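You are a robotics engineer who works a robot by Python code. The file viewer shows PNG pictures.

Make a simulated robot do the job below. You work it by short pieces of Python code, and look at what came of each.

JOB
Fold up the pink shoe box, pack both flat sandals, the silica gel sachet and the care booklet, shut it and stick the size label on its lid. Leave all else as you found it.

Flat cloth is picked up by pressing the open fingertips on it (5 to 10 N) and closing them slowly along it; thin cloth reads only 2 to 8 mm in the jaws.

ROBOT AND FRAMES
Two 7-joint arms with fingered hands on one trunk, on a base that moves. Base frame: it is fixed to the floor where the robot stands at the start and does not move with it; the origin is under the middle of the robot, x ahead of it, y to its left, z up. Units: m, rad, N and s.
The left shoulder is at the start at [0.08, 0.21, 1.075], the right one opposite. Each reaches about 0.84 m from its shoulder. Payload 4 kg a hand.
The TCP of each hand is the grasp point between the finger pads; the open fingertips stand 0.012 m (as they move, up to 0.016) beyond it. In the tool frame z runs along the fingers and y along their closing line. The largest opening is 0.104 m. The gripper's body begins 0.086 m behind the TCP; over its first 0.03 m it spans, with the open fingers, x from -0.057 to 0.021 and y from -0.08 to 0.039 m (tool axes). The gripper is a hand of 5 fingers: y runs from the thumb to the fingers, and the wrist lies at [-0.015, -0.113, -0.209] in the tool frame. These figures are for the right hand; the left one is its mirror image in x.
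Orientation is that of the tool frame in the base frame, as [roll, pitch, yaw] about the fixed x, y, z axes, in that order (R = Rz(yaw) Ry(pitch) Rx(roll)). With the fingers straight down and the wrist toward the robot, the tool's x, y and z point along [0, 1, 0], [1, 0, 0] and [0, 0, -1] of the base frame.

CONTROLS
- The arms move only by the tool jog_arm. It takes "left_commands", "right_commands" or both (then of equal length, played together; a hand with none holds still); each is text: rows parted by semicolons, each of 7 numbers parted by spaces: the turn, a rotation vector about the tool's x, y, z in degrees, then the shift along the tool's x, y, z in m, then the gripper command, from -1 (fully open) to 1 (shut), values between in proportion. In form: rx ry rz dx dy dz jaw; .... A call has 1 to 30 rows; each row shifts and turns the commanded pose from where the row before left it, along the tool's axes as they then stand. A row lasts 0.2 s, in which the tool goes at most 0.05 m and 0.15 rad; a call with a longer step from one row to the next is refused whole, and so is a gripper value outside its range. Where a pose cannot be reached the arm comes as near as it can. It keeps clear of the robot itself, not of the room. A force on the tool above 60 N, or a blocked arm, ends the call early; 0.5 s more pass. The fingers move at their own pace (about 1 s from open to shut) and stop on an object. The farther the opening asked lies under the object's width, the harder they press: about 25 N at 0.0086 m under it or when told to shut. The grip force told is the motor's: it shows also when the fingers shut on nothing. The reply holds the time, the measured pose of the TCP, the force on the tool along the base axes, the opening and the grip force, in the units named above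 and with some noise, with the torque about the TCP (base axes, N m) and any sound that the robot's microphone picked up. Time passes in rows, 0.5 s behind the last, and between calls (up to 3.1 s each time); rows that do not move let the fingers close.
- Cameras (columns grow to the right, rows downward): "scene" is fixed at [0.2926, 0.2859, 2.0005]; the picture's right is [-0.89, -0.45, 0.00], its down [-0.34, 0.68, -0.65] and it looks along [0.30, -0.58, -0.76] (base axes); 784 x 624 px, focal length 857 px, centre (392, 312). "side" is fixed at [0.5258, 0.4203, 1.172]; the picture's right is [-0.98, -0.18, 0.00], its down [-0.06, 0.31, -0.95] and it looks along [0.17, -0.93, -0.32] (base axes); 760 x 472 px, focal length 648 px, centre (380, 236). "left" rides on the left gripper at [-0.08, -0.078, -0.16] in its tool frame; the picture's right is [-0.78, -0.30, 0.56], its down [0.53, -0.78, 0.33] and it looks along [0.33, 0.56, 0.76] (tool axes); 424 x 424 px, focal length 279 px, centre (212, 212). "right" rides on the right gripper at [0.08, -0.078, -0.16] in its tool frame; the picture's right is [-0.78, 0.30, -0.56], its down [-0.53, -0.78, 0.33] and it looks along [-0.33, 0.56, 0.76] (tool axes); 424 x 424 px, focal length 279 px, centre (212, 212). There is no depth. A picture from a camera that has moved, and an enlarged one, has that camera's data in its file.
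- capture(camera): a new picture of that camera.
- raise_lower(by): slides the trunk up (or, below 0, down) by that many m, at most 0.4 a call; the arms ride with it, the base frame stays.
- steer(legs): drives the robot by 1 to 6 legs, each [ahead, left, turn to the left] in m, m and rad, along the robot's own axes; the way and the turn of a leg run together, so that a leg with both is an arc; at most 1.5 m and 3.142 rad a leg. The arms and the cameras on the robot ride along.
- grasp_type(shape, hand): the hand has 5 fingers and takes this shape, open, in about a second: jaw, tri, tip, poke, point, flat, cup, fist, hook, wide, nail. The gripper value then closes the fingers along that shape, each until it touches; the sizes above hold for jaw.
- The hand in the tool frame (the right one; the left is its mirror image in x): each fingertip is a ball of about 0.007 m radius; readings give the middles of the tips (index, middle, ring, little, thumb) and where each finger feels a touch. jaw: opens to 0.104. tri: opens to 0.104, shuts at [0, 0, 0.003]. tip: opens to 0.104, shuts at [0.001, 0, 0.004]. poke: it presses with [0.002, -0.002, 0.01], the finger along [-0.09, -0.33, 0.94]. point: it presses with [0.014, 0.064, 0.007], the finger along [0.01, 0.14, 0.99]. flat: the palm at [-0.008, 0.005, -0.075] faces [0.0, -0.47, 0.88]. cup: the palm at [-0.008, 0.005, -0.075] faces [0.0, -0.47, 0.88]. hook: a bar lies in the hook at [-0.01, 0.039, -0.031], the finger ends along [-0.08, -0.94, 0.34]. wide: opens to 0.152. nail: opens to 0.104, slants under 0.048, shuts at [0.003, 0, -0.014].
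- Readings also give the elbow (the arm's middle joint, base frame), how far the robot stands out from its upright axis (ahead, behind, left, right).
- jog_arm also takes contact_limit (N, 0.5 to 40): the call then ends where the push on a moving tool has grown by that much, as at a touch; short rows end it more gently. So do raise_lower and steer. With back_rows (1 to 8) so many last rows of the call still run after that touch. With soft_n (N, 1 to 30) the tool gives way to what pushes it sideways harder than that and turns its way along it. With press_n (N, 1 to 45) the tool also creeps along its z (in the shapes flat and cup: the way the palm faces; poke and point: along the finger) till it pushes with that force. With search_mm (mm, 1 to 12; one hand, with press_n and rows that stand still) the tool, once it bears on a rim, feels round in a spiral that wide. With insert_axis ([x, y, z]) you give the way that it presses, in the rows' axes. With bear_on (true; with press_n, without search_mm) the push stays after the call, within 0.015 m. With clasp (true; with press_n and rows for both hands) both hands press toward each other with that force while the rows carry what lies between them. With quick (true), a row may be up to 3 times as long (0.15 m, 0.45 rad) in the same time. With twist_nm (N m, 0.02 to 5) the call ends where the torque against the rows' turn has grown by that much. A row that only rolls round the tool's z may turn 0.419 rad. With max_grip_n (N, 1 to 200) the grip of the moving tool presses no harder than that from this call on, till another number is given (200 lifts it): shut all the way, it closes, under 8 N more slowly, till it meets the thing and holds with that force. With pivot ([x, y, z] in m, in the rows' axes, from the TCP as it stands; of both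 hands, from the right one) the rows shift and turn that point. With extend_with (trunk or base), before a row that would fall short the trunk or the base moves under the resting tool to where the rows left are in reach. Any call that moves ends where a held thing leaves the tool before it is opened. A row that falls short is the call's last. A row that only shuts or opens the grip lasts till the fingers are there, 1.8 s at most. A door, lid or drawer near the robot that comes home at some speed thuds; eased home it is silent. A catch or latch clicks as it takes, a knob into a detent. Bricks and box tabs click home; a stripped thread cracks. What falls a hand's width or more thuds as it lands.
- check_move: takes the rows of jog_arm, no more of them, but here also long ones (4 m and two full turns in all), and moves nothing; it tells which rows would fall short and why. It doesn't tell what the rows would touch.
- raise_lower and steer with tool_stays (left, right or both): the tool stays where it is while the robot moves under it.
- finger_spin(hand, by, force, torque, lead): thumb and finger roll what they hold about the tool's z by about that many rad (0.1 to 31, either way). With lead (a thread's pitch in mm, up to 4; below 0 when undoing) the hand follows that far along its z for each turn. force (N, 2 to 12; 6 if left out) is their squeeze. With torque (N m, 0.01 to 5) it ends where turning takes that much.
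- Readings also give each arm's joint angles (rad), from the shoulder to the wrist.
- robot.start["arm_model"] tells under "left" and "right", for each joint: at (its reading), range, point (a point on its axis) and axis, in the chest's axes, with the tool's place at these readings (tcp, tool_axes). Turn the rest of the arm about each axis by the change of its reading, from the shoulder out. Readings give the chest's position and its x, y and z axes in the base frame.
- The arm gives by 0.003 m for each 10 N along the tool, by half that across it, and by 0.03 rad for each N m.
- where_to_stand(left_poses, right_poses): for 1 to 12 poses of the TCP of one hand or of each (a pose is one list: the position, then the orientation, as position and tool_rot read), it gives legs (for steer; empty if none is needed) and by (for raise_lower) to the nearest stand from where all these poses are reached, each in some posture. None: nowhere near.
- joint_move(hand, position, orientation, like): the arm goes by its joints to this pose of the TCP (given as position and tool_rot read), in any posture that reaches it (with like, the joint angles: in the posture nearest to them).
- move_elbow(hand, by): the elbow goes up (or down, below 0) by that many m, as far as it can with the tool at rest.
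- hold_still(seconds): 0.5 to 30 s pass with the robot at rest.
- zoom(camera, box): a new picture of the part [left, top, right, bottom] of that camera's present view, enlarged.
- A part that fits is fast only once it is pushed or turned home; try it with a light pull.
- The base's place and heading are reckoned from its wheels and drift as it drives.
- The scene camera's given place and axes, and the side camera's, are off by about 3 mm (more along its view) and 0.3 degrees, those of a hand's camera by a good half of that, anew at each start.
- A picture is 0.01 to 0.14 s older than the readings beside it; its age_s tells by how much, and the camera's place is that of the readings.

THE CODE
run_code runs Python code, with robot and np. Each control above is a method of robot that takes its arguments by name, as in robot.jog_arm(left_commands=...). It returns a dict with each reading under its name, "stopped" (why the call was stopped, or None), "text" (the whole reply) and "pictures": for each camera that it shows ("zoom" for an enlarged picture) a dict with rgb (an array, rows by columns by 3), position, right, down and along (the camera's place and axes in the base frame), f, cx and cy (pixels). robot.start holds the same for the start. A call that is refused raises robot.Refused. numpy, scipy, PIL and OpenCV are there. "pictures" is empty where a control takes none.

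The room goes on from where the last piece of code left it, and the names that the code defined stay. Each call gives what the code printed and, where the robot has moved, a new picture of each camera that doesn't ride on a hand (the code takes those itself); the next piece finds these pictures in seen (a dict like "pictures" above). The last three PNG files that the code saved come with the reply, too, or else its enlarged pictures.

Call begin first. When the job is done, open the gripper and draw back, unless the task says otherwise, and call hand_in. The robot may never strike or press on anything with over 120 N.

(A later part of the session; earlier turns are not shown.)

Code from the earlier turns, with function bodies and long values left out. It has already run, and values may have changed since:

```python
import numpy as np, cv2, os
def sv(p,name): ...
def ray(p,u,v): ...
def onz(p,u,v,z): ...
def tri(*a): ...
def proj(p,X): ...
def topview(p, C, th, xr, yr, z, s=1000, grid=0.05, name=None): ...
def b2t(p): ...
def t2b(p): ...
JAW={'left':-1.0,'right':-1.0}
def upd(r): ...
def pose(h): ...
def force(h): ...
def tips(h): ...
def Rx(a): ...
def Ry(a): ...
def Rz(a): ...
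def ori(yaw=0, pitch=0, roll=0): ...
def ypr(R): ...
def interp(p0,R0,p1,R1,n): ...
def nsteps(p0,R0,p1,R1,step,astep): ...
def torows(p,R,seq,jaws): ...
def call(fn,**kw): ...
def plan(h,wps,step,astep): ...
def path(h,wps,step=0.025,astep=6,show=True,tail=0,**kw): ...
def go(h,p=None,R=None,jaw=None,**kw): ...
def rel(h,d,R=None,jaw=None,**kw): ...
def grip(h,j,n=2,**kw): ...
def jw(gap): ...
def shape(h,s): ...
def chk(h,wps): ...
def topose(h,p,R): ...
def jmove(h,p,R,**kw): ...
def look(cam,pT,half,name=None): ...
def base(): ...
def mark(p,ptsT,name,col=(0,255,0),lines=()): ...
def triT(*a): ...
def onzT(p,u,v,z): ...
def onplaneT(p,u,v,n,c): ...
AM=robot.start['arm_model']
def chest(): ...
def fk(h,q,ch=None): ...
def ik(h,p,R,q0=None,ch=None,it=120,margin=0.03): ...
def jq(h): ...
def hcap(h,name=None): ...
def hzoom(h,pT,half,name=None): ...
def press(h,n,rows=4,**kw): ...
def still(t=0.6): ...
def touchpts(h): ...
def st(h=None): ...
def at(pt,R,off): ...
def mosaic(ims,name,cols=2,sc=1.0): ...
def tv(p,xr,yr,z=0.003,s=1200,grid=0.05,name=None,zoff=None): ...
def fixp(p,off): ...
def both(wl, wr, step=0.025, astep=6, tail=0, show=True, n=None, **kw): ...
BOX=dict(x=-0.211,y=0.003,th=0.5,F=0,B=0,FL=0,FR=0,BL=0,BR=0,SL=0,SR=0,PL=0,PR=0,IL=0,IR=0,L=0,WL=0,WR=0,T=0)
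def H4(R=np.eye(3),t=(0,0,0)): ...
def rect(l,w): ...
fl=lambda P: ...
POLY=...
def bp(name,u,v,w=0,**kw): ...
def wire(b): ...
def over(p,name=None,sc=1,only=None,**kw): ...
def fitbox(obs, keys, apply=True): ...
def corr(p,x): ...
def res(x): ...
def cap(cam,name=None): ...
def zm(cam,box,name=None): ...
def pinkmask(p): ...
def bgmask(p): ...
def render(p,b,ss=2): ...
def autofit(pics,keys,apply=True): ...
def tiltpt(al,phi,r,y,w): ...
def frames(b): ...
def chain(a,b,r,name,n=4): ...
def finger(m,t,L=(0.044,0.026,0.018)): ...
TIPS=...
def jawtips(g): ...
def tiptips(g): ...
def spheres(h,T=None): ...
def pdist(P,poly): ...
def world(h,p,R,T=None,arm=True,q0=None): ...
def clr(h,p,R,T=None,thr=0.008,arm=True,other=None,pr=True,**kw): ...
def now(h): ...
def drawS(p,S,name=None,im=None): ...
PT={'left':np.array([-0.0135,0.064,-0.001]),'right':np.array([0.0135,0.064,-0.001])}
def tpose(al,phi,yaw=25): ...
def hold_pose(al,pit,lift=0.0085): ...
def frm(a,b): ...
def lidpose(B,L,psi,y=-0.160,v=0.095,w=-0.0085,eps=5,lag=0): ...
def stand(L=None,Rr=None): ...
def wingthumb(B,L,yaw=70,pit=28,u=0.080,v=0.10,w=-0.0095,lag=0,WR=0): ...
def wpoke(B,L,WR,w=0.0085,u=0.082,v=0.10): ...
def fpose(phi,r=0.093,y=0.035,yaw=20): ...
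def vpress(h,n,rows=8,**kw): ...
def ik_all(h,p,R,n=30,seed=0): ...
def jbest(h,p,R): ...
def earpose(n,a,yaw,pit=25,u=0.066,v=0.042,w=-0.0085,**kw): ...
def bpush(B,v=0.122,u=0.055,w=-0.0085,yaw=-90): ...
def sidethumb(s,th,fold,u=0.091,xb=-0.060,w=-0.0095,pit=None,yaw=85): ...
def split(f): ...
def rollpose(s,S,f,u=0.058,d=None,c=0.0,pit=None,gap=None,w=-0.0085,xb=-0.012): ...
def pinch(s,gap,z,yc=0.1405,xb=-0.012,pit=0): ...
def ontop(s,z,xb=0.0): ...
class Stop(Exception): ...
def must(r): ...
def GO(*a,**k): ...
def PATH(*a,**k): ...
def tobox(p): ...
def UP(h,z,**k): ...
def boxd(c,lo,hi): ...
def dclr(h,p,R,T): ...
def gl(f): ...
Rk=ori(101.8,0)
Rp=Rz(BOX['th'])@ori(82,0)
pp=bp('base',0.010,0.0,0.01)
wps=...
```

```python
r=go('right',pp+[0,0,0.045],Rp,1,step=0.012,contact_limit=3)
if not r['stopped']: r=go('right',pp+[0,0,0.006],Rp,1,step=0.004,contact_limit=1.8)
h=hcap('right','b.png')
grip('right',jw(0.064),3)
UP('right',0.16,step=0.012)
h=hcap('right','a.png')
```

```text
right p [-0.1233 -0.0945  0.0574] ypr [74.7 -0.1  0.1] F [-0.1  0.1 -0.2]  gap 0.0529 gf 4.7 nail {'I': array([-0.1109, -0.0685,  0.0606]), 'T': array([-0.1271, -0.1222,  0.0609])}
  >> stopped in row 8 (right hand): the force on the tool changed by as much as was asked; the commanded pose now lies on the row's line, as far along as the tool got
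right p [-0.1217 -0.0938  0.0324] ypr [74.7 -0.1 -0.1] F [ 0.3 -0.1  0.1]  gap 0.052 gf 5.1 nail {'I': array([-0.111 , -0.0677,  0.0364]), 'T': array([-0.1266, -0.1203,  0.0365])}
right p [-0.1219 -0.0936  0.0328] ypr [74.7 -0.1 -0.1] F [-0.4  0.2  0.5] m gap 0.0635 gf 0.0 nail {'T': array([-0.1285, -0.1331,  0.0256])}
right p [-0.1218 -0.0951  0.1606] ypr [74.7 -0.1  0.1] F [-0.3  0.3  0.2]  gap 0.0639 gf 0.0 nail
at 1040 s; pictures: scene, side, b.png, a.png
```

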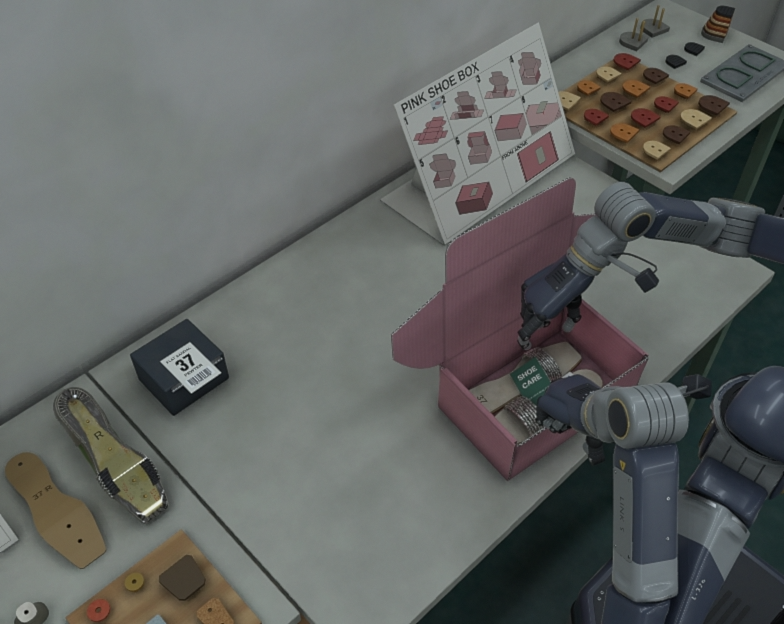

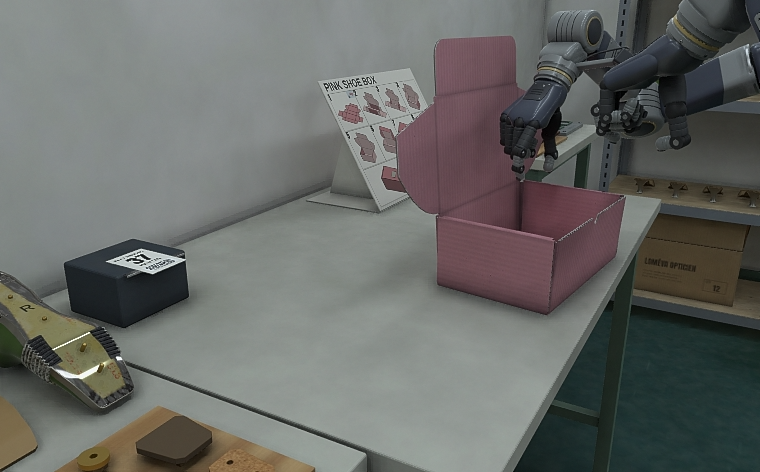

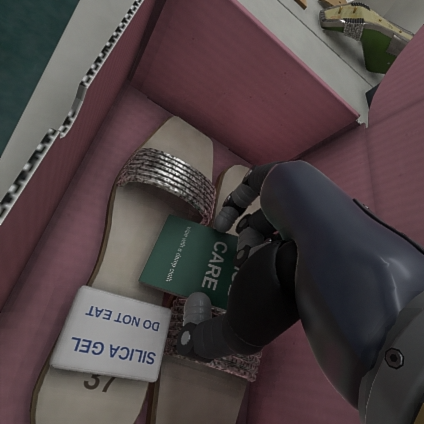

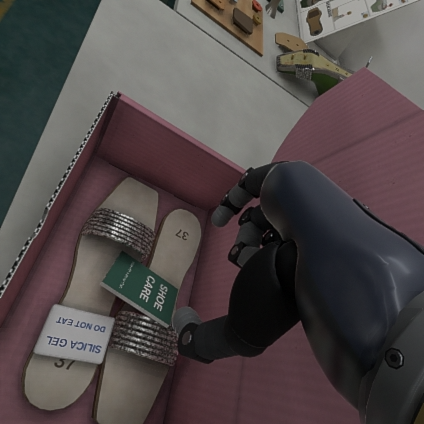

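```python
PATH('right',[(np.array([-0.2,-0.25,0.22]),ori(60,0),jw(0.064)),(np.array([-0.30,-0.47,0.24]),ori(20,0),jw(0.064))])
must(call('steer',legs=[[-0.03,0.22,0]]))
must(call('raise_lower',by=0.06))
print(base()); st('left'); st('right')
sc=cap('scene'); sd=cap('side')
autofit([sc,sd],['x','y','th','B','L','WL','WR','T'])
print(POLY['WL'],POLY['WR'],POLY['T'],POLY['L'],POLY['F'],POLY['B'],sep='\n')
print(chest())
for uvw in [(0,0,0),(0.1,0,0),(0,0.05,0),(0,0,0.01)]: print(uvw,tobox(bp('WL',*uvw)),tobox(bp('WR',*uvw)),tobox(bp('L',*uvw)),tobox(bp('T',*uvw)))
```

```text
right p [-0.3024 -0.4708  0.2372] ypr [20.2  0.3  0.2] F [-0.2  0.6  0.1]  gap 0.0639 gf 0.0 nail 
(array([-0.5886, -0.0125]), np.float64(0.08087458048112015), 1.1823)
left p [-0.3225  0.2893  0.2997] ypr [-19.8  -0.2  -0.3] F [-0.   0.6  0.9]  gap 0.0468 gf 0.1 nail 
right p [-0.3324 -0.2458  0.297 ] ypr [19.7  0.3  0.2] F [ 0.3 -0.5 -0.4]  gap 0.0639 gf 0.0 nail 
{'x': -0.1333, 'y': -0.0938, 'th': -7.5625, 'B': 85.0, 'L': 1.0, 'WL': 0.5, 'WR': 6.5, 'T': -0.5} 6076
[(0, -0.002), (0.03, -0.007), (0.065, -0.032), (0.098, -0.075), (0.098, -0.131), (0, -0.165)]
[(0, 0.002), (0.03, 0.007), (0.065, 0.032), (0.098, 0.075), (0.098, 0.131), (0, 0.165)]
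[(0, -0.128), (0.06, -0.128), (0.075, -0.12), (0.08, -0.105), (0.08, 0.105), (0.075, 0.12), (0.06, 0.128), (0, 0.128)]
[(0, -0.132), (0.172, -0.132), (0.172, 0.132), (0, 0.132)]
[(0, -0.14), (0.1065, -0.14), (0.1065, 0.14), (0, 0.14)]
[(0, -0.14), (0.106, -0.14), (0.106, 0.14), (0, 0.14)]
(array([-0.5868, -0.0129,  0.3963]), array([[ 1.    ,  0.0024,  0.0008],
       [-0.0024,  1.    ,  0.0001],
       [-0.0008,  0.    ,  1.    ]]))
(0, 0, 0) [0.0977 0.131  0.1071] [ 0.0977 -0.131   0.1071] [ 0.0977 -0.      0.1071] [ 0.1097 -0.      0.2787]
(0.1, 0, 0) [0.0969 0.231  0.1072] [ 0.0864 -0.2304  0.1079] [ 0.1047 -0.      0.2069] [ 0.1176 -0.      0.3784]
(0, 0.05, 0) [0.0943 0.131  0.0572] [ 0.1012 -0.131   0.157 ] [0.0977 0.05   0.1071] [0.1097 0.05   0.2787]
(0, 0, 0.01) [0.0878 0.1309 0.1078] [ 0.0878 -0.1299  0.1078] [ 0.0878 -0.      0.1078] [ 0.0998 -0.      0.2795]
at 1047 s; pictures: scene, side
```

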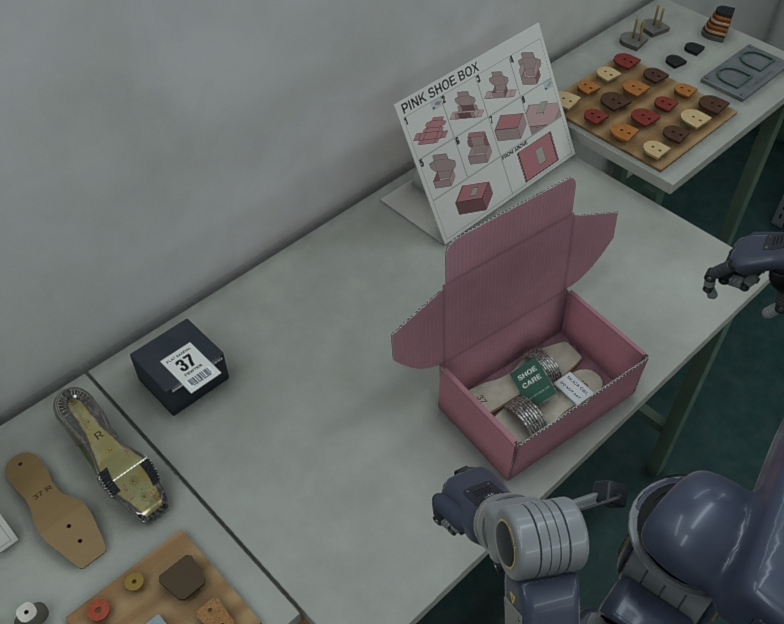

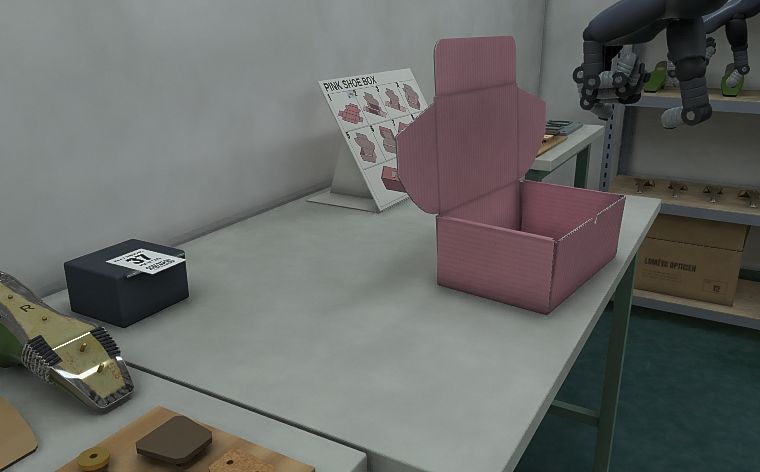

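```python
a=look('side',bp('base',0.08,0.15,0.115),0.04,'a.png')
b=look('scene',bp('base',0.08,0.15,0.115),0.05,'b.png')
c=look('scene',bp('base',0.08,-0.15,0.115),0.05,'c.png')
```

```text
at 1047 s; pictures: a.png, b.png, c.png
```

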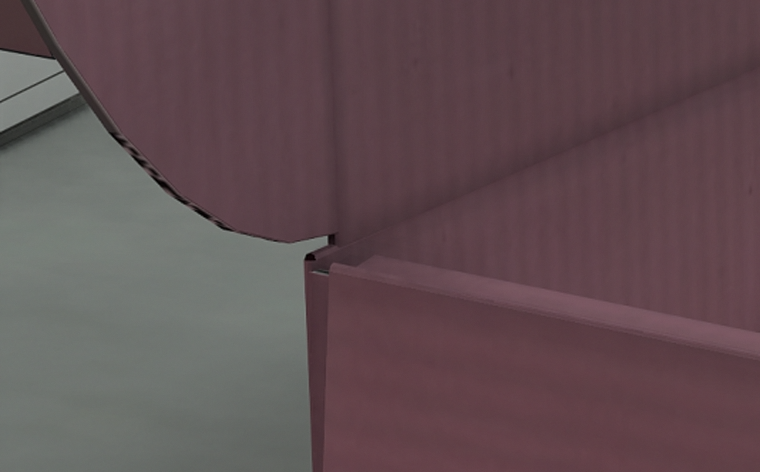

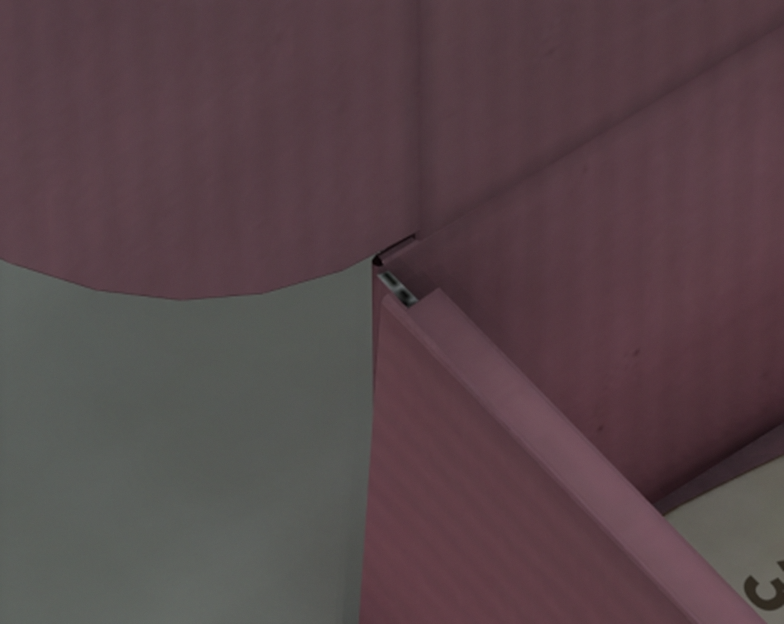

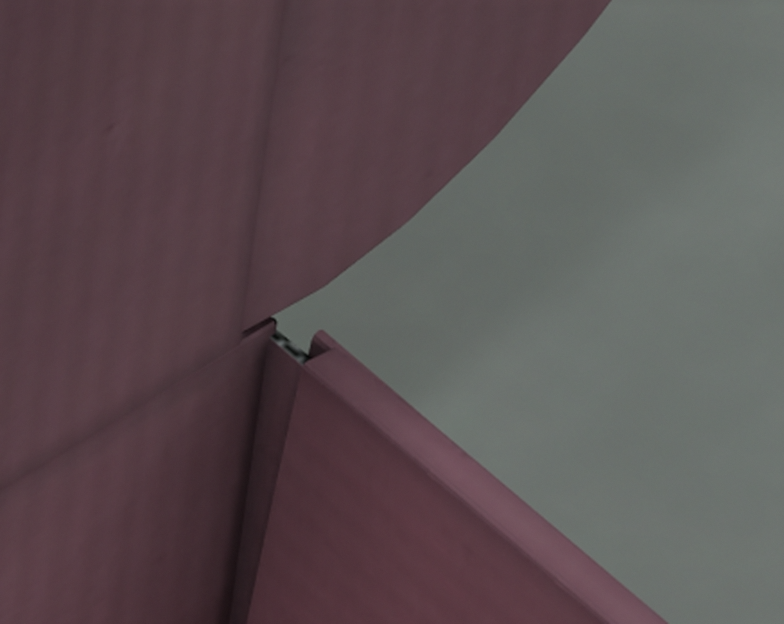

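```python
a=zm('scene',[425,105,535,195],'a.png')
b=zm('side',[335,85,435,165],'b.png')
```

```text
at 1047 s; pictures: a.png, b.png
```

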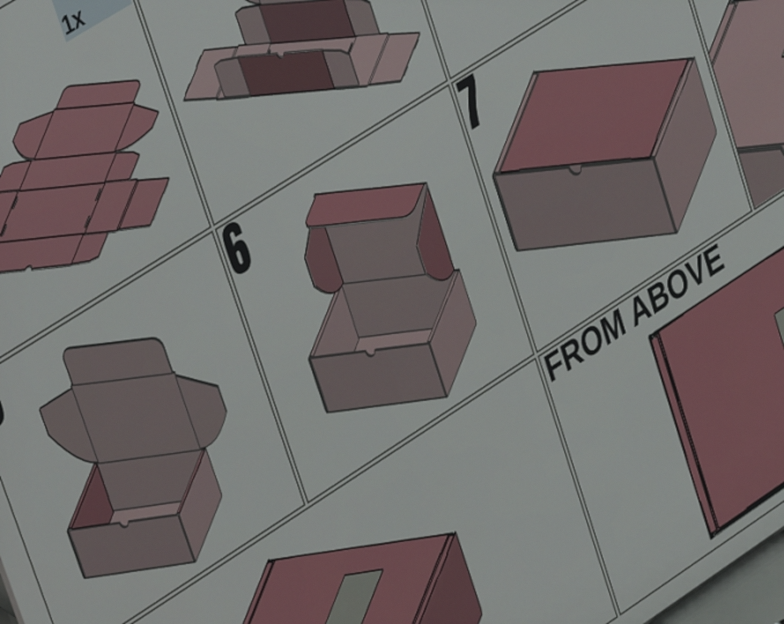

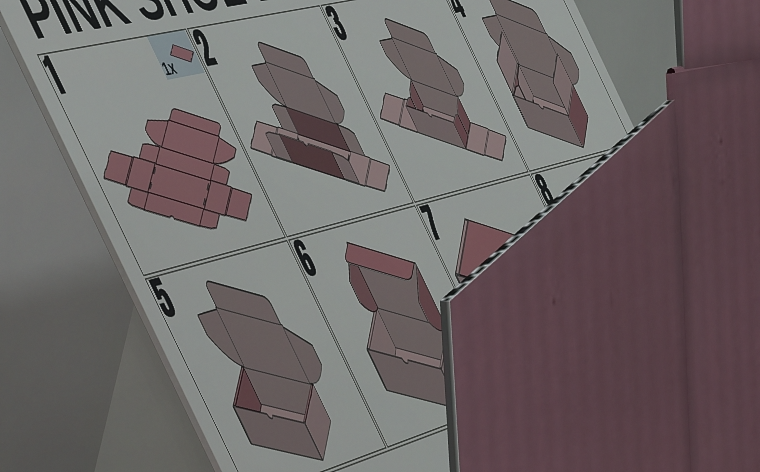

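```python
def holdp(h,z,xb=-0.03,yb=None):
    sg=1 if h=='right' else -1
    R=Rz(BOX['th'])@ori(sg*80,0)
    return (at(bp('base',xb,(0.008 if h=='right' else -0.008) if yb is None else yb,z),R,PT[h]),R,-1)
def wingp(s,W,r,yaw,pit,v=0.10,off=0.0095,**kw):
    h='left' if s=='L' else 'right'; sg=1 if s=='L' else -1
    R=Rz(BOX['th'])@ori(-sg*yaw,pit)
    k={'W'+s:W}; k.update(kw)
    return (at(bp('W'+s,r,-sg*v,-off,**k),R,PT[h]),R,-1)
print(TIPS.keys())
def limm(h,q):
    rg=np.array(AM[h]['range']); return float(np.min(np.minimum(q-rg[:,0],rg[:,1]-q)))
print(AM['left']['range'])
for yaw,pit in [(90,20),(90,35),(75,20),(75,35),(60,20),(60,35),(60,50)]:
    out=[]; q=None
    for W,rr in [(-10,0.088),(20,0.085),(50,0.08),(90,0.075),(120,0.072)]:
        p,R,_=wingp('L',W,rr,yaw,pit); q,e=ik('left',p,R,q0=q); out.append('%.3f/%.2f'%(e,limm('left',q)))
    print(yaw,pit,out,np.round(q,2))
p,R,_=holdp('right',0.022); print(ik('right',p,R)); clr('right',p,R,'point',thr=0.03)
```

```text
dict_keys(['point', 'poke', 'nail', 'flat', 'hook'])
[[-1.8675, 1.8675], [-1.15192, 2.16421], [-2.56563, 2.56563], [0.03491, 2.56563], [-2.86234, 2.86234], [-2.00713, 2.00713], [-3.00197, 3.00197]]
90 20 ['0.010/0.03', '0.000/0.27', '0.000/0.33', '0.000/0.42', '0.000/0.48'] [ 0.49  1.12 -0.96  1.08  1.82 -1.52 -1.24]
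90 35 ['0.024/0.03', '0.000/0.19', '0.000/0.29', '0.000/0.40', '0.000/0.48'] [ 0.49  0.99 -0.89  0.98  1.96 -1.53 -1.42]
75 20 ['0.000/0.49', '0.000/0.50', '0.000/0.53', '0.000/0.61', '0.000/0.69'] [ 0.66  1.   -1.03  1.4   1.68 -1.32 -0.95]
75 35 ['0.000/0.47', '0.000/0.50', '0.000/0.55', '0.000/0.65', '0.000/0.73'] [ 0.7   0.83 -0.97  1.34  1.82 -1.28 -1.19]
60 20 ['0.000/0.73', '0.000/0.71', '0.000/0.72', '0.000/0.78', '0.000/0.85'] [ 0.8   0.91 -1.12  1.68  1.45 -1.16 -0.61]
60 35 ['0.000/0.78', '0.000/0.76', '0.000/0.78', '0.000/0.86', '0.000/0.92'] [ 0.89  0.67 -1.09  1.64  1.57 -1.06 -0.93]
60 50 ['0.000/0.76', '0.000/0.76', '0.000/0.79', '0.000/0.87', '0.000/0.97'] [ 0.9   0.48 -1.04  1.53  1.8  -1.03 -1.3 ]
(array([ 1.1409,  0.6886, -1.4558,  1.6753,  1.1874, -1.301 , -0.8883]), np.float64(2.488425206996902e-06))
r [-0.168 -0.147  0.022] [72.4 -0.   0. ] I3/base:14 I3/table:16 T0/PR:17 T0/IR:17 palm/PR:20 palm/IR:20 T0/FR:23 T1/PR:23 T1/IR:23 T0/SR:24
at 1047 s; pictures: none, as the robot has not moved
```

```python
hp=holdp('right',0.022)
oth=('right',hp[0],hp[1],'point')
print(type(now('right')),[type(x) for x in now('right')])
for W,rr in [(-20,0.088),(0,0.086),(20,0.085),(50,0.08),(90,0.075),(120,0.072)]:
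    p,R,_=wingp('L',W,rr,72,30)
    clr('left',p,R,'point',thr=0.02,WL=max(W,0))
S1,_=world('right',hp[0],hp[1],'point'); S2,_=world('left',p,R,'point')
print(min((np.linalg.norm(a[0]-b[0])-a[1]-b[1],a[2],b[2]) for a in S1 for b in S2))
```

```text
<class 'list'> [<class 'tuple'>, <class 'tuple'>, <class 'tuple'>, <class 'tuple'>, <class 'tuple'>, <class 'tuple'>, <class 'tuple'>, <class 'tuple'>, <class 'tuple'>, <class 'tuple'>, <class 'tuple'>, <class 'tuple'>, <class 'tuple'>, <class 'tuple'>, <class 'tuple'>, <class 'tuple'>, <class 'tuple'>, <class 'tuple'>, <class 'tuple'>, <class 'tuple'>, <class 'tuple'>, <class 'tuple'>, <class 'tuple'>, <class 'tuple'>, <class 'tuple'>, <class 'tuple'>, <class 'tuple'>, <class 'tuple'>, <class 'tuple'>, <class 'tuple'>, <class 'tuple'>, <class 'tuple'>, <class 'tuple'>, <class 'tuple'>, <class 'tuple'>, <class 'tuple'>, <class 'tuple'>, <class 'tuple'>, <class 'tuple'>, <class 'tuple'>, <class 'tuple'>, <class 'tuple'>, <class 'tuple'>, <class 'tuple'>, <class 'tuple'>, <class 'tuple'>, <class 'tuple'>, <class 'tuple'>, <class 'tuple'>, <class 'tuple'>, <class 'tuple'>, <class 'tuple'>, <class 'tuple'>, <class 'tuple'>, <class 'tuple'>, <class 'tuple'>, <class 'tuple'>, <class 'tuple'>, <class 'tuple'>, <class 'tuple'>, <class 'tuple'>, <class 'tuple'>, <class 'tuple'>, <class 'tuple'>, <class 'tuple'>, <class 'tuple'>, <class 'tuple'>, <class 'tuple'>, <class 'tuple'>, <class 'tuple'>, <class 'tuple'>, <class 'tuple'>, <class 'tuple'>, <class 'tuple'>, <class 'tuple'>, <class 'tuple'>, <class 'tuple'>, <class 'tuple'>, <class 'tuple'>, <class 'tuple'>]
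l [0.04  0.152 0.171] [-79.6  30.   -0. ] T3/WL:17
l [0.012 0.163 0.173] [-79.6  30.   -0. ] I2/WL:-3 I3/WL:-2 I1/WL:9 T3/WL:16
l [-0.018  0.164  0.175] [-79.6  30.   -0. ] I2/WL:1 I3/WL:1 I1/WL:12 T3/WL:18
l [-0.056  0.144  0.178] [-79.6  30.   -0. ] I3/WL:1 I2/WL:6 I1/WL:19
l [-0.082  0.098  0.179] [-79.6  30.   -0. ] I3/WL:1 I2/WL:11
l [-0.079  0.06   0.179] [-79.6  30.   -0. ] I3/WL:1 I2/WL:12
(np.float64(0.17023722639495453), 'knuck', 'I3')
at 1047 s; pictures: none, as the robot has not moved
```

```python
shape('right','point'); shape('left','point')
p,R,_=holdp('right',0.17)
PATH('right',[(np.array([-0.24,-0.22,0.22]),ori(55,0),-1),(p,R,-1)])
h=hcap('right','a.png')
p,R,_=holdp('right',0.05)
GO('right',p,R,-1,step=0.015,contact_limit=3)
h=hcap('right','b.png')
print(tips('right'))
```

```text
right p [-0.1673 -0.1458  0.1693] ypr [72.5 -0.  -0.2] F [-0.   0.4  1.2]  gap 0.0001 gf 0.1 point 
right p [-0.1691 -0.1498  0.05  ] ypr [72.5 -0.1  0.1] F [0.4 0.3 0.1]  gap 0.0001 gf 0.0 point 
[[-0.1643 -0.0852  0.0504]
 [-0.1615 -0.1598  0.1067]
 [-0.1474 -0.1665  0.1119]
 [-0.1368 -0.1703  0.1159]
 [-0.1765 -0.1162  0.0771]]
at 1058 s; pictures: scene, side, a.png, b.png
```

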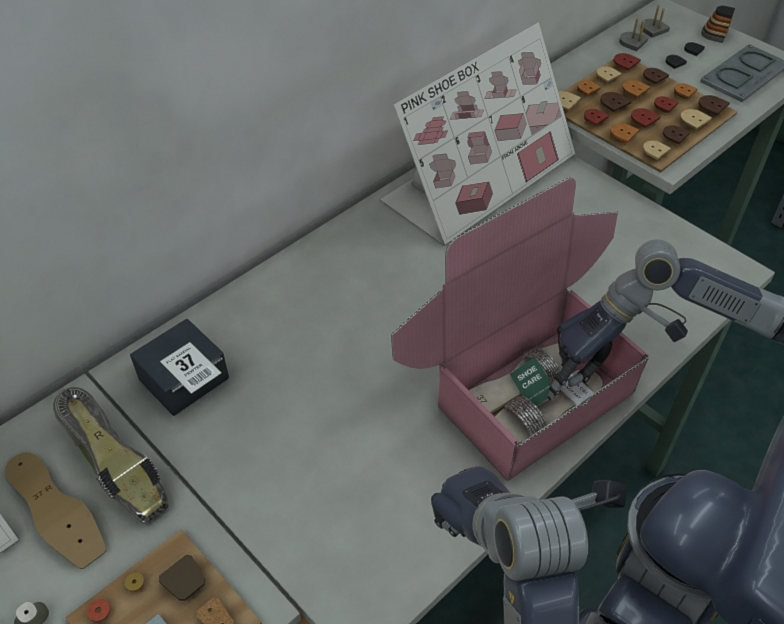

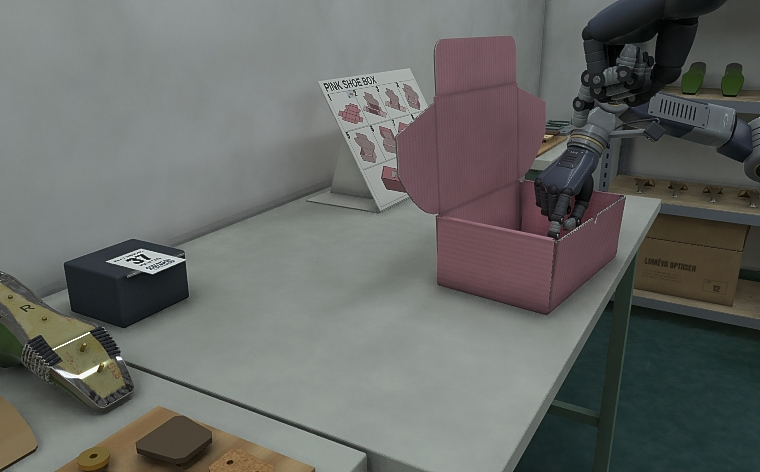

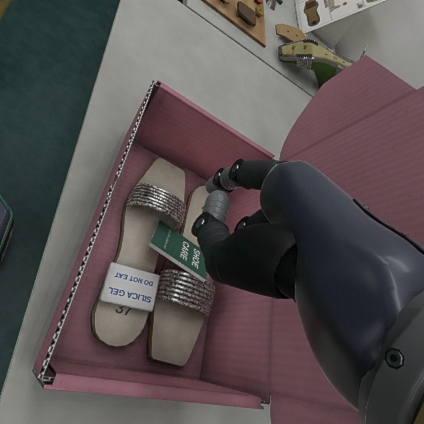

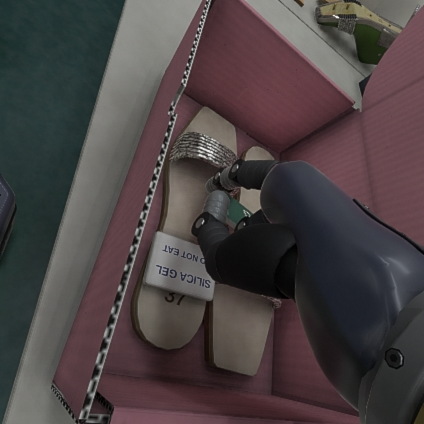

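```python
a=look('scene',bp('base',-0.02,0,0.03),0.08,'c.png')
t=tv(a,(-0.22,-0.08),(-0.16,-0.02),z=0.018,s=4000,grid=0.01,name='a.png')
t=tv(h,(-0.22,-0.08),(-0.16,-0.02),z=0.018,s=4000,grid=0.01,name='b.png')
```

```text
at 1058 s; pictures: c.png, a.png, b.png
```

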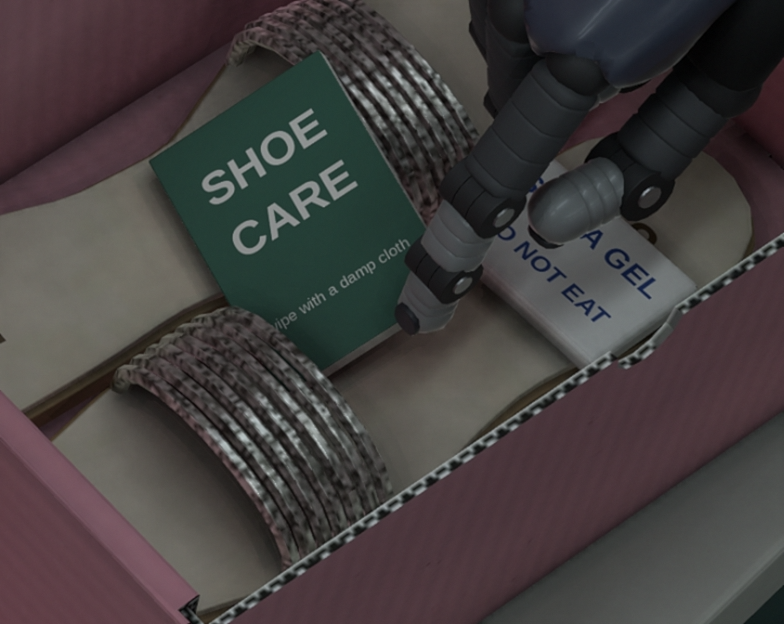

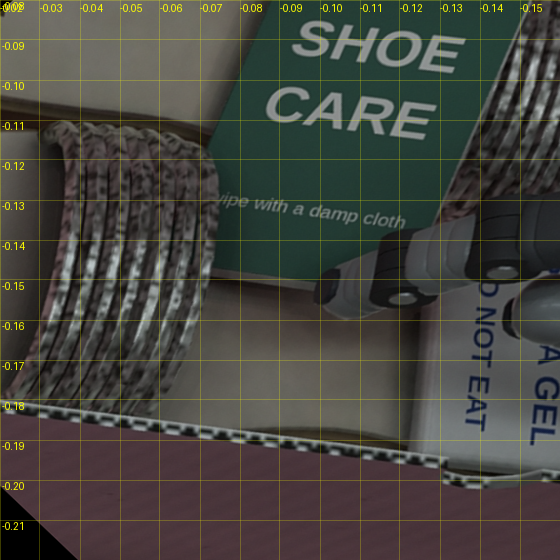

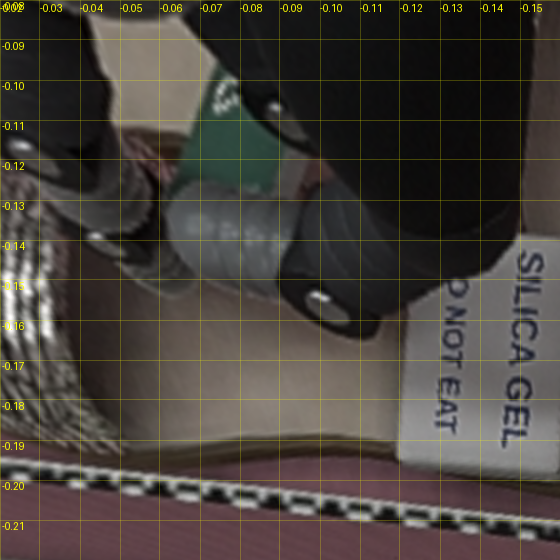

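```python
p,R,_=holdp('right',0.045,xb=-0.038)
GO('right',p,R,-1,step=0.005)
p,R,_=holdp('right',0.014,xb=-0.038)
r=go('right',p,R,-1,step=0.004,contact_limit=3)
r=vpress('right',16,10,bear_on=True)
p0,R0,_=wingp('L',-18,0.088,72,30)
ey=Rz(BOX['th'])@np.array([0,1.,0]); ex=Rz(BOX['th'])@np.array([1.,0,0])
wps=[(np.array([-0.15,0.30,0.22]),ori(-50,20),-1),(p0+0.08*ey,R0,-1),(p0,R0,-1)]
for p,R,j in wps: clr('left',p,R,'point',thr=0.04)
PATH('left',wps,step=0.02,tail=2)
h=hcap('left','a.png'); over(h,'b.png',sc=2,only=['WL','L','SL','B'])
c=look('side',bp('WL',0.05,-0.1,0),0.12,'c.png')
```

```text
right p [-0.1759 -0.1428  0.0474] ypr [72.4 -0.1 -0.1] F [ 0.1  0.5 -0.7]  gap 0.0001 gf 0.2 point 
  >> stopped in row 9 (right hand): the force on the tool changed by as much as was asked; the commanded pose now lies on the row's line, as far along as the tool got
right p [-0.1773 -0.1462  0.0199] ypr [72.5  0.4  0.2] F [ 0.2 -0.7  1.5]  gap 0.0001 gf 0.1 point {'I': array([-0.1699, -0.0825,  0.0146])}
right p [-0.1769 -0.1453  0.0159] ypr [72.4  2.3  0.3] F [-0.8 -3.2 13. ] m gap 0.0958 gf 0.1 point {'I': array([-0.1722, -0.0767,  0.0133])}
l [-0.15  0.3   0.22] [-50.  20.   0.] 
l [0.048 0.233 0.171] [-79.6  30.   -0. ] 
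l [0.038 0.154 0.171] [-79.6  30.   -0. ] T3/WL:16 I1/WL:21 I2/WL:21 I3/WL:25 T2/WL:30
left p [0.0392 0.1541 0.1718] ypr [-79.5  29.9   0.2] F [-0.  -0.1  0.1] m gap 0.0 gf 0.1 point
at 1069 s; pictures: scene, side, a.png, b.png, c.png
```

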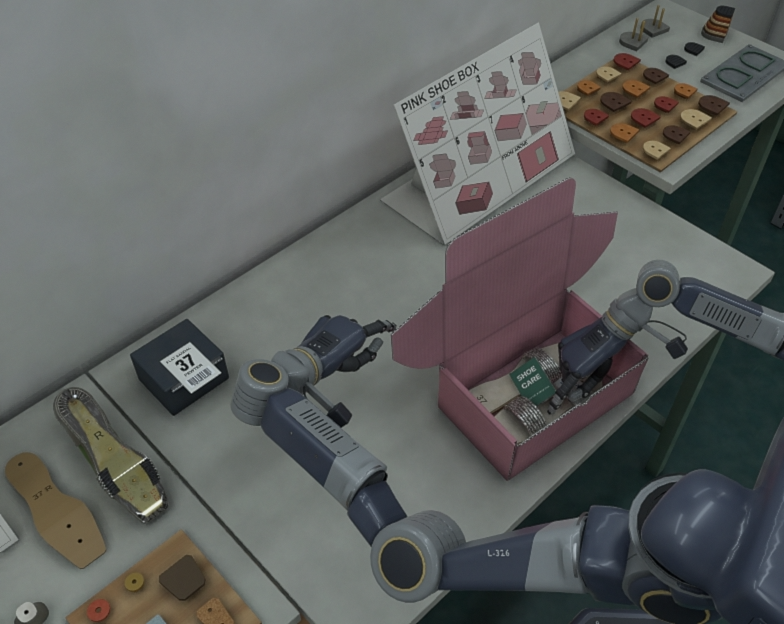

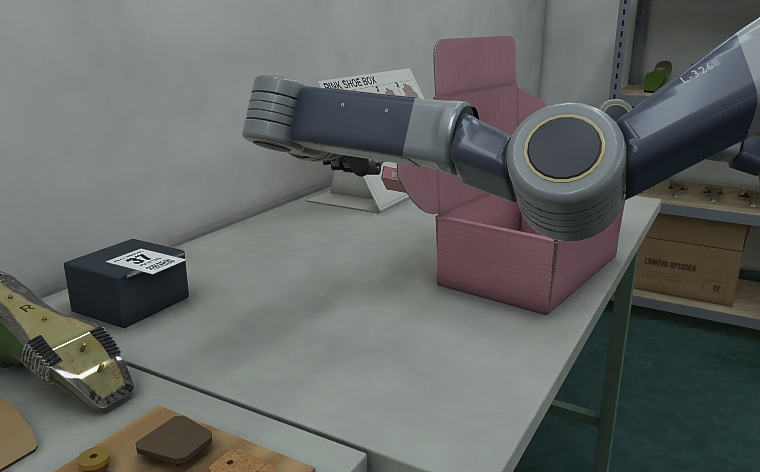

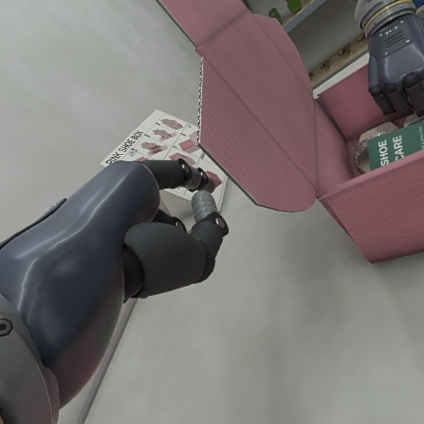

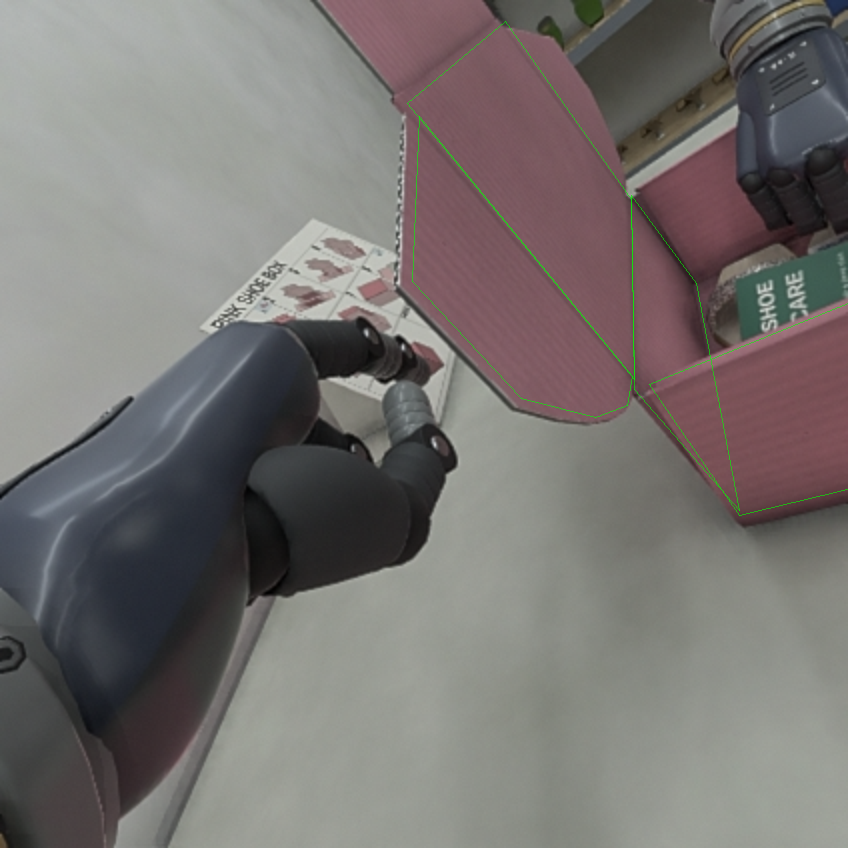

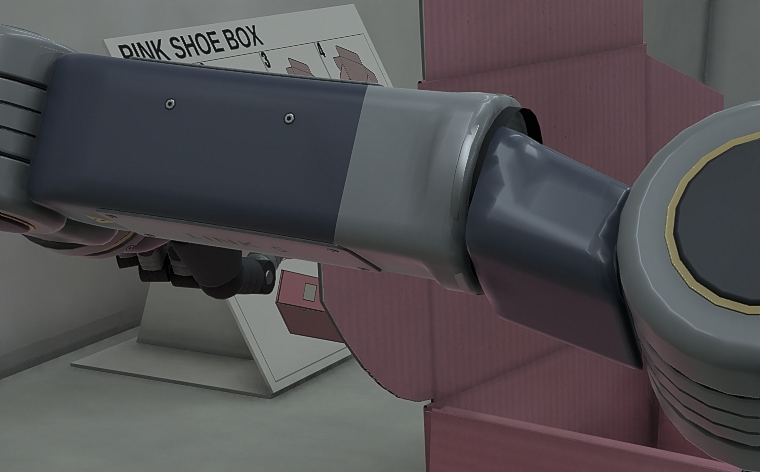

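```python
def rr(W): return float(np.interp(W,[0,45,90,125],[0.086,0.083,0.076,0.074]))
def sweep(s,W0,W1,**kw):
    h='left' if s=='L' else 'right'
    Ws=np.linspace(W0,W1,max(2,int(abs(W1-W0)/7)+1))[1:]
    return path(h,[wingp(s,W,rr(W),72,30,**kw) for W in Ws],step=0.009,tail=3)
B00=dict(BOX)
r=sweep('L',-18,45)
def refit(keys):
    sc=cap('scene'); sd=cap('side'); autofit([sc,sd],keys); return sc,sd
sc=cap('scene'); sd=cap('side')
BOX.update(WL=35,L=6)
autofit([sc,sd],['B','L','WL','WR']); over(sc,'a.png')
h=hcap('left'); over(h,'b.png',sc=2,only=['WL','L','SL','B']); st('right')
```

```text
left p [-0.0515  0.1498  0.1773] ypr [-79.1  30.3  -0.3] F [ 2.2  1.9 -0.1] m gap 0.0 gf 0.0 point {'I': array([-0.0601,  0.088 ,  0.2069])}
{'B': 93.0, 'L': 4.25, 'WL': 25.0, 'WR': 3.75} 7006
right p [-0.1765 -0.1449  0.0159] ypr [72.6  2.3  0.4] F [-1.5 -2.1 15.5] m gap 0.0957 gf 0.0 point {'I': array([-0.173 , -0.0775,  0.0145])}
at 1074 s; pictures: scene, side, a.png, b.png
```

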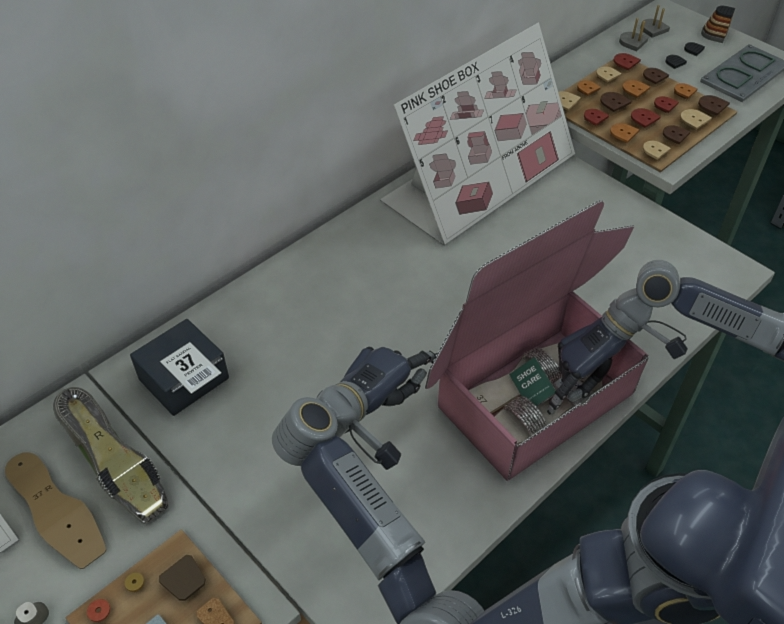

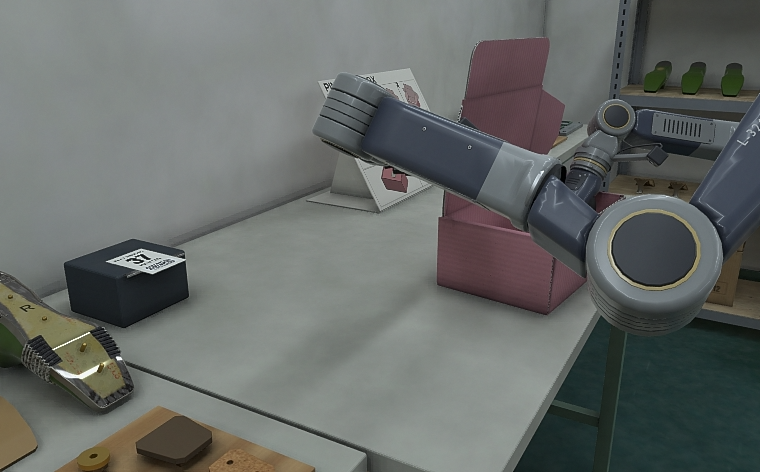

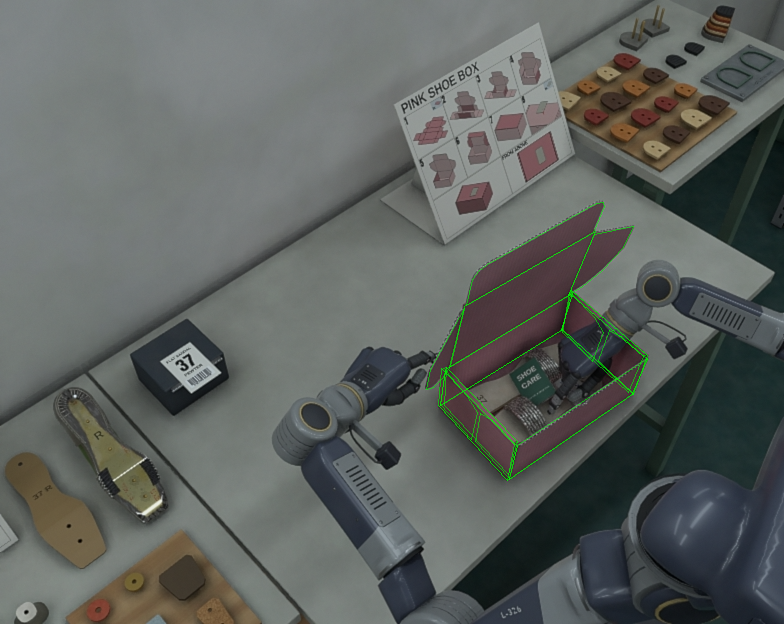

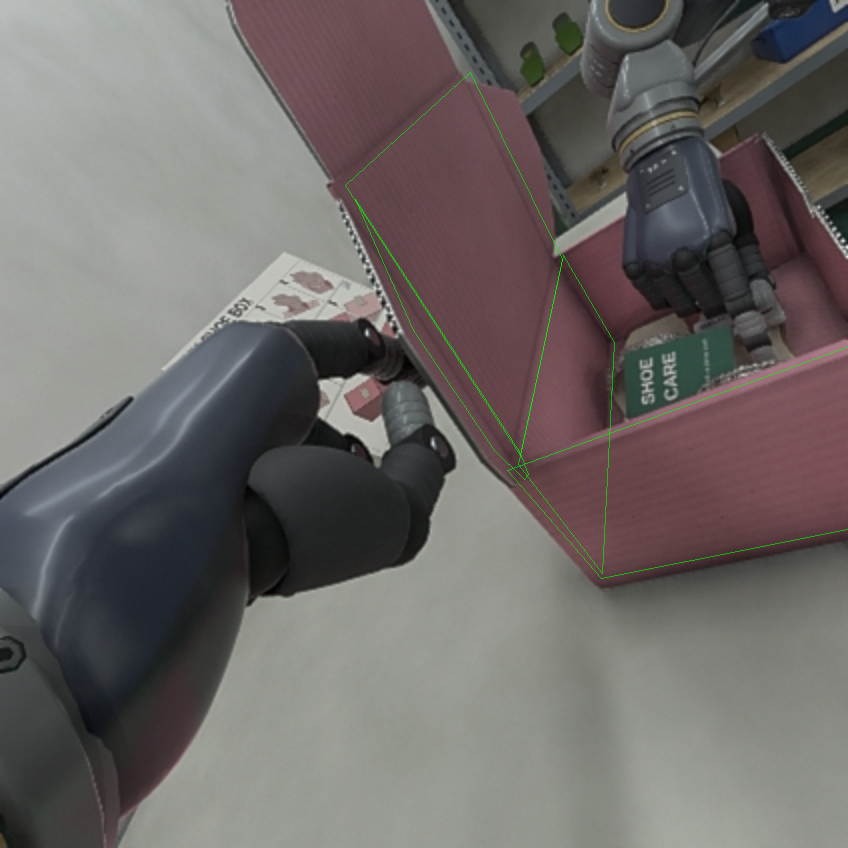

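```python
nom=dict(B=85,L=1.0)
r=sweep('L',45,80,**nom)
sc=cap('scene'); sd=cap('side')
BOX.update(WL=72,L=2,B=88)
autofit([sc,sd],['L','WL']); over(sc,'a.png')
h=hcap('left'); over(h,'b.png',sc=2,only=['WL','L','SL','B'])
```

```text
left p [-0.0798  0.1102  0.1803] ypr [-79.7  30.1  -0.1] F [ 1.2  2.  -0.3] m gap 0.096 gf 0.1 point {'I': array([-0.0876,  0.046 ,  0.2103])}
{'L': 10.25, 'WL': 72.0} 7136
at 1077 s; pictures: scene, side, a.png, b.png
```

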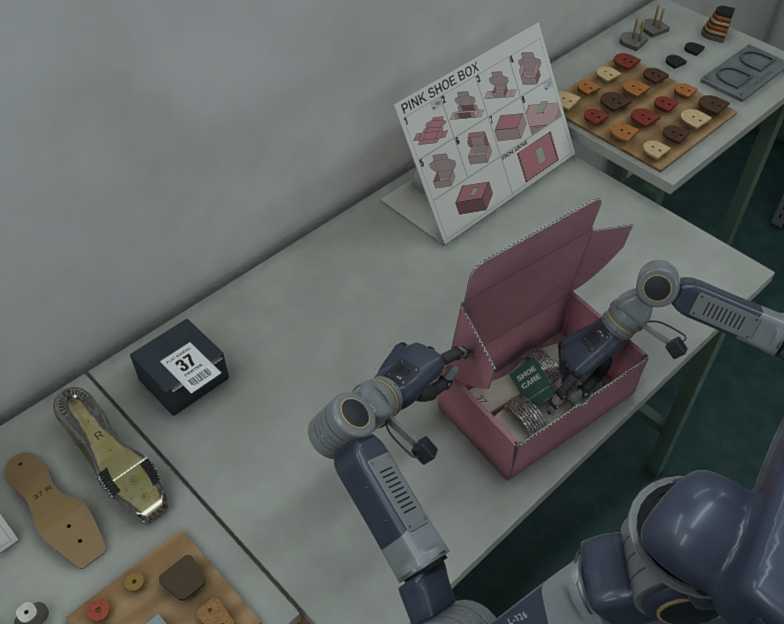

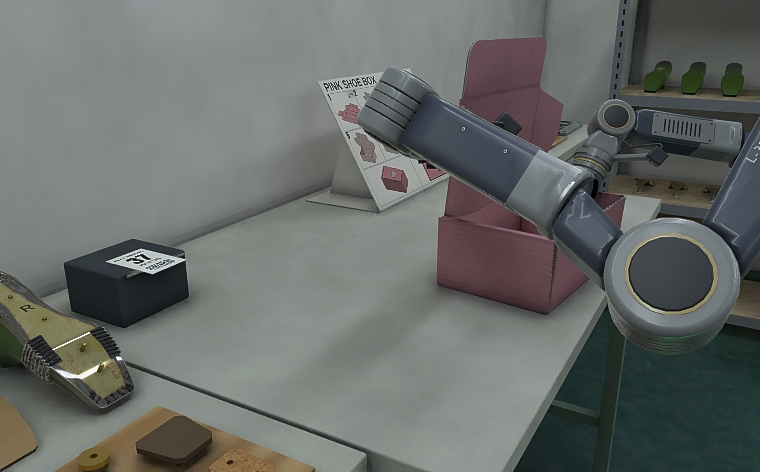

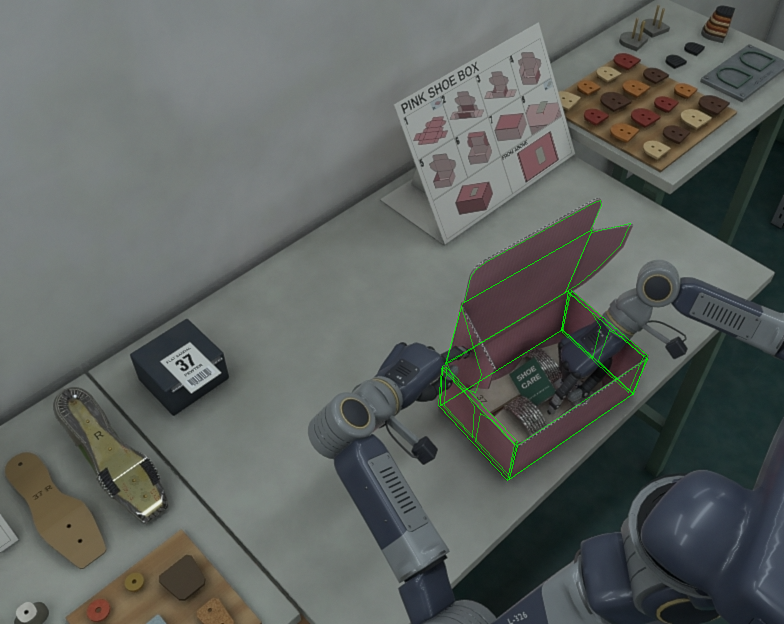

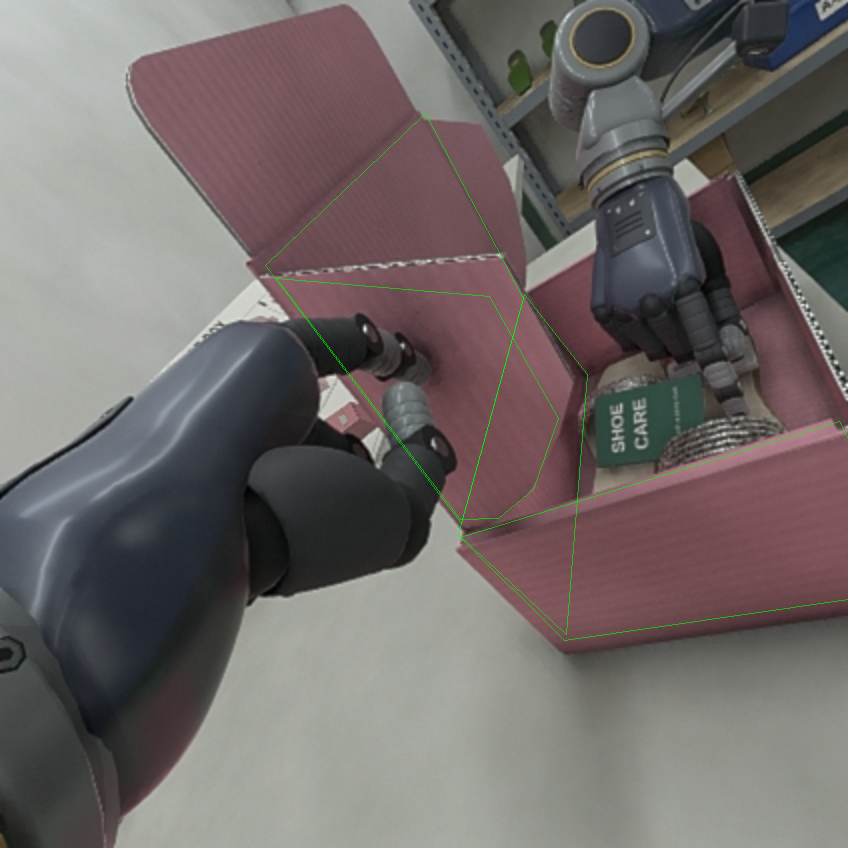

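```python
a=look('scene',bp('WL',0.05,-0.12,0,WL=90),0.08,'a.png')
def wfit(s,pics_uv):
    from scipy.optimize import least_squares as ls
    sg=1 if s=='L' else -1
    def f(x):
        o=[]
        for pic,(u,v),uv in pics_uv:
            o+=list(np.array(proj(pic,t2b(bp('W'+s,u,-sg*v,0,**{'W'+s:x[0],'L':x[1]}))))-np.array(uv))
        return o
    r=ls(f,[90,BOX['L']]); return r.x,np.round(r.fun,1)
print(tobox(tips('left')[0]))
```

```text
[0.0292 0.1545 0.213 ]
at 1077 s; pictures: a.png
```

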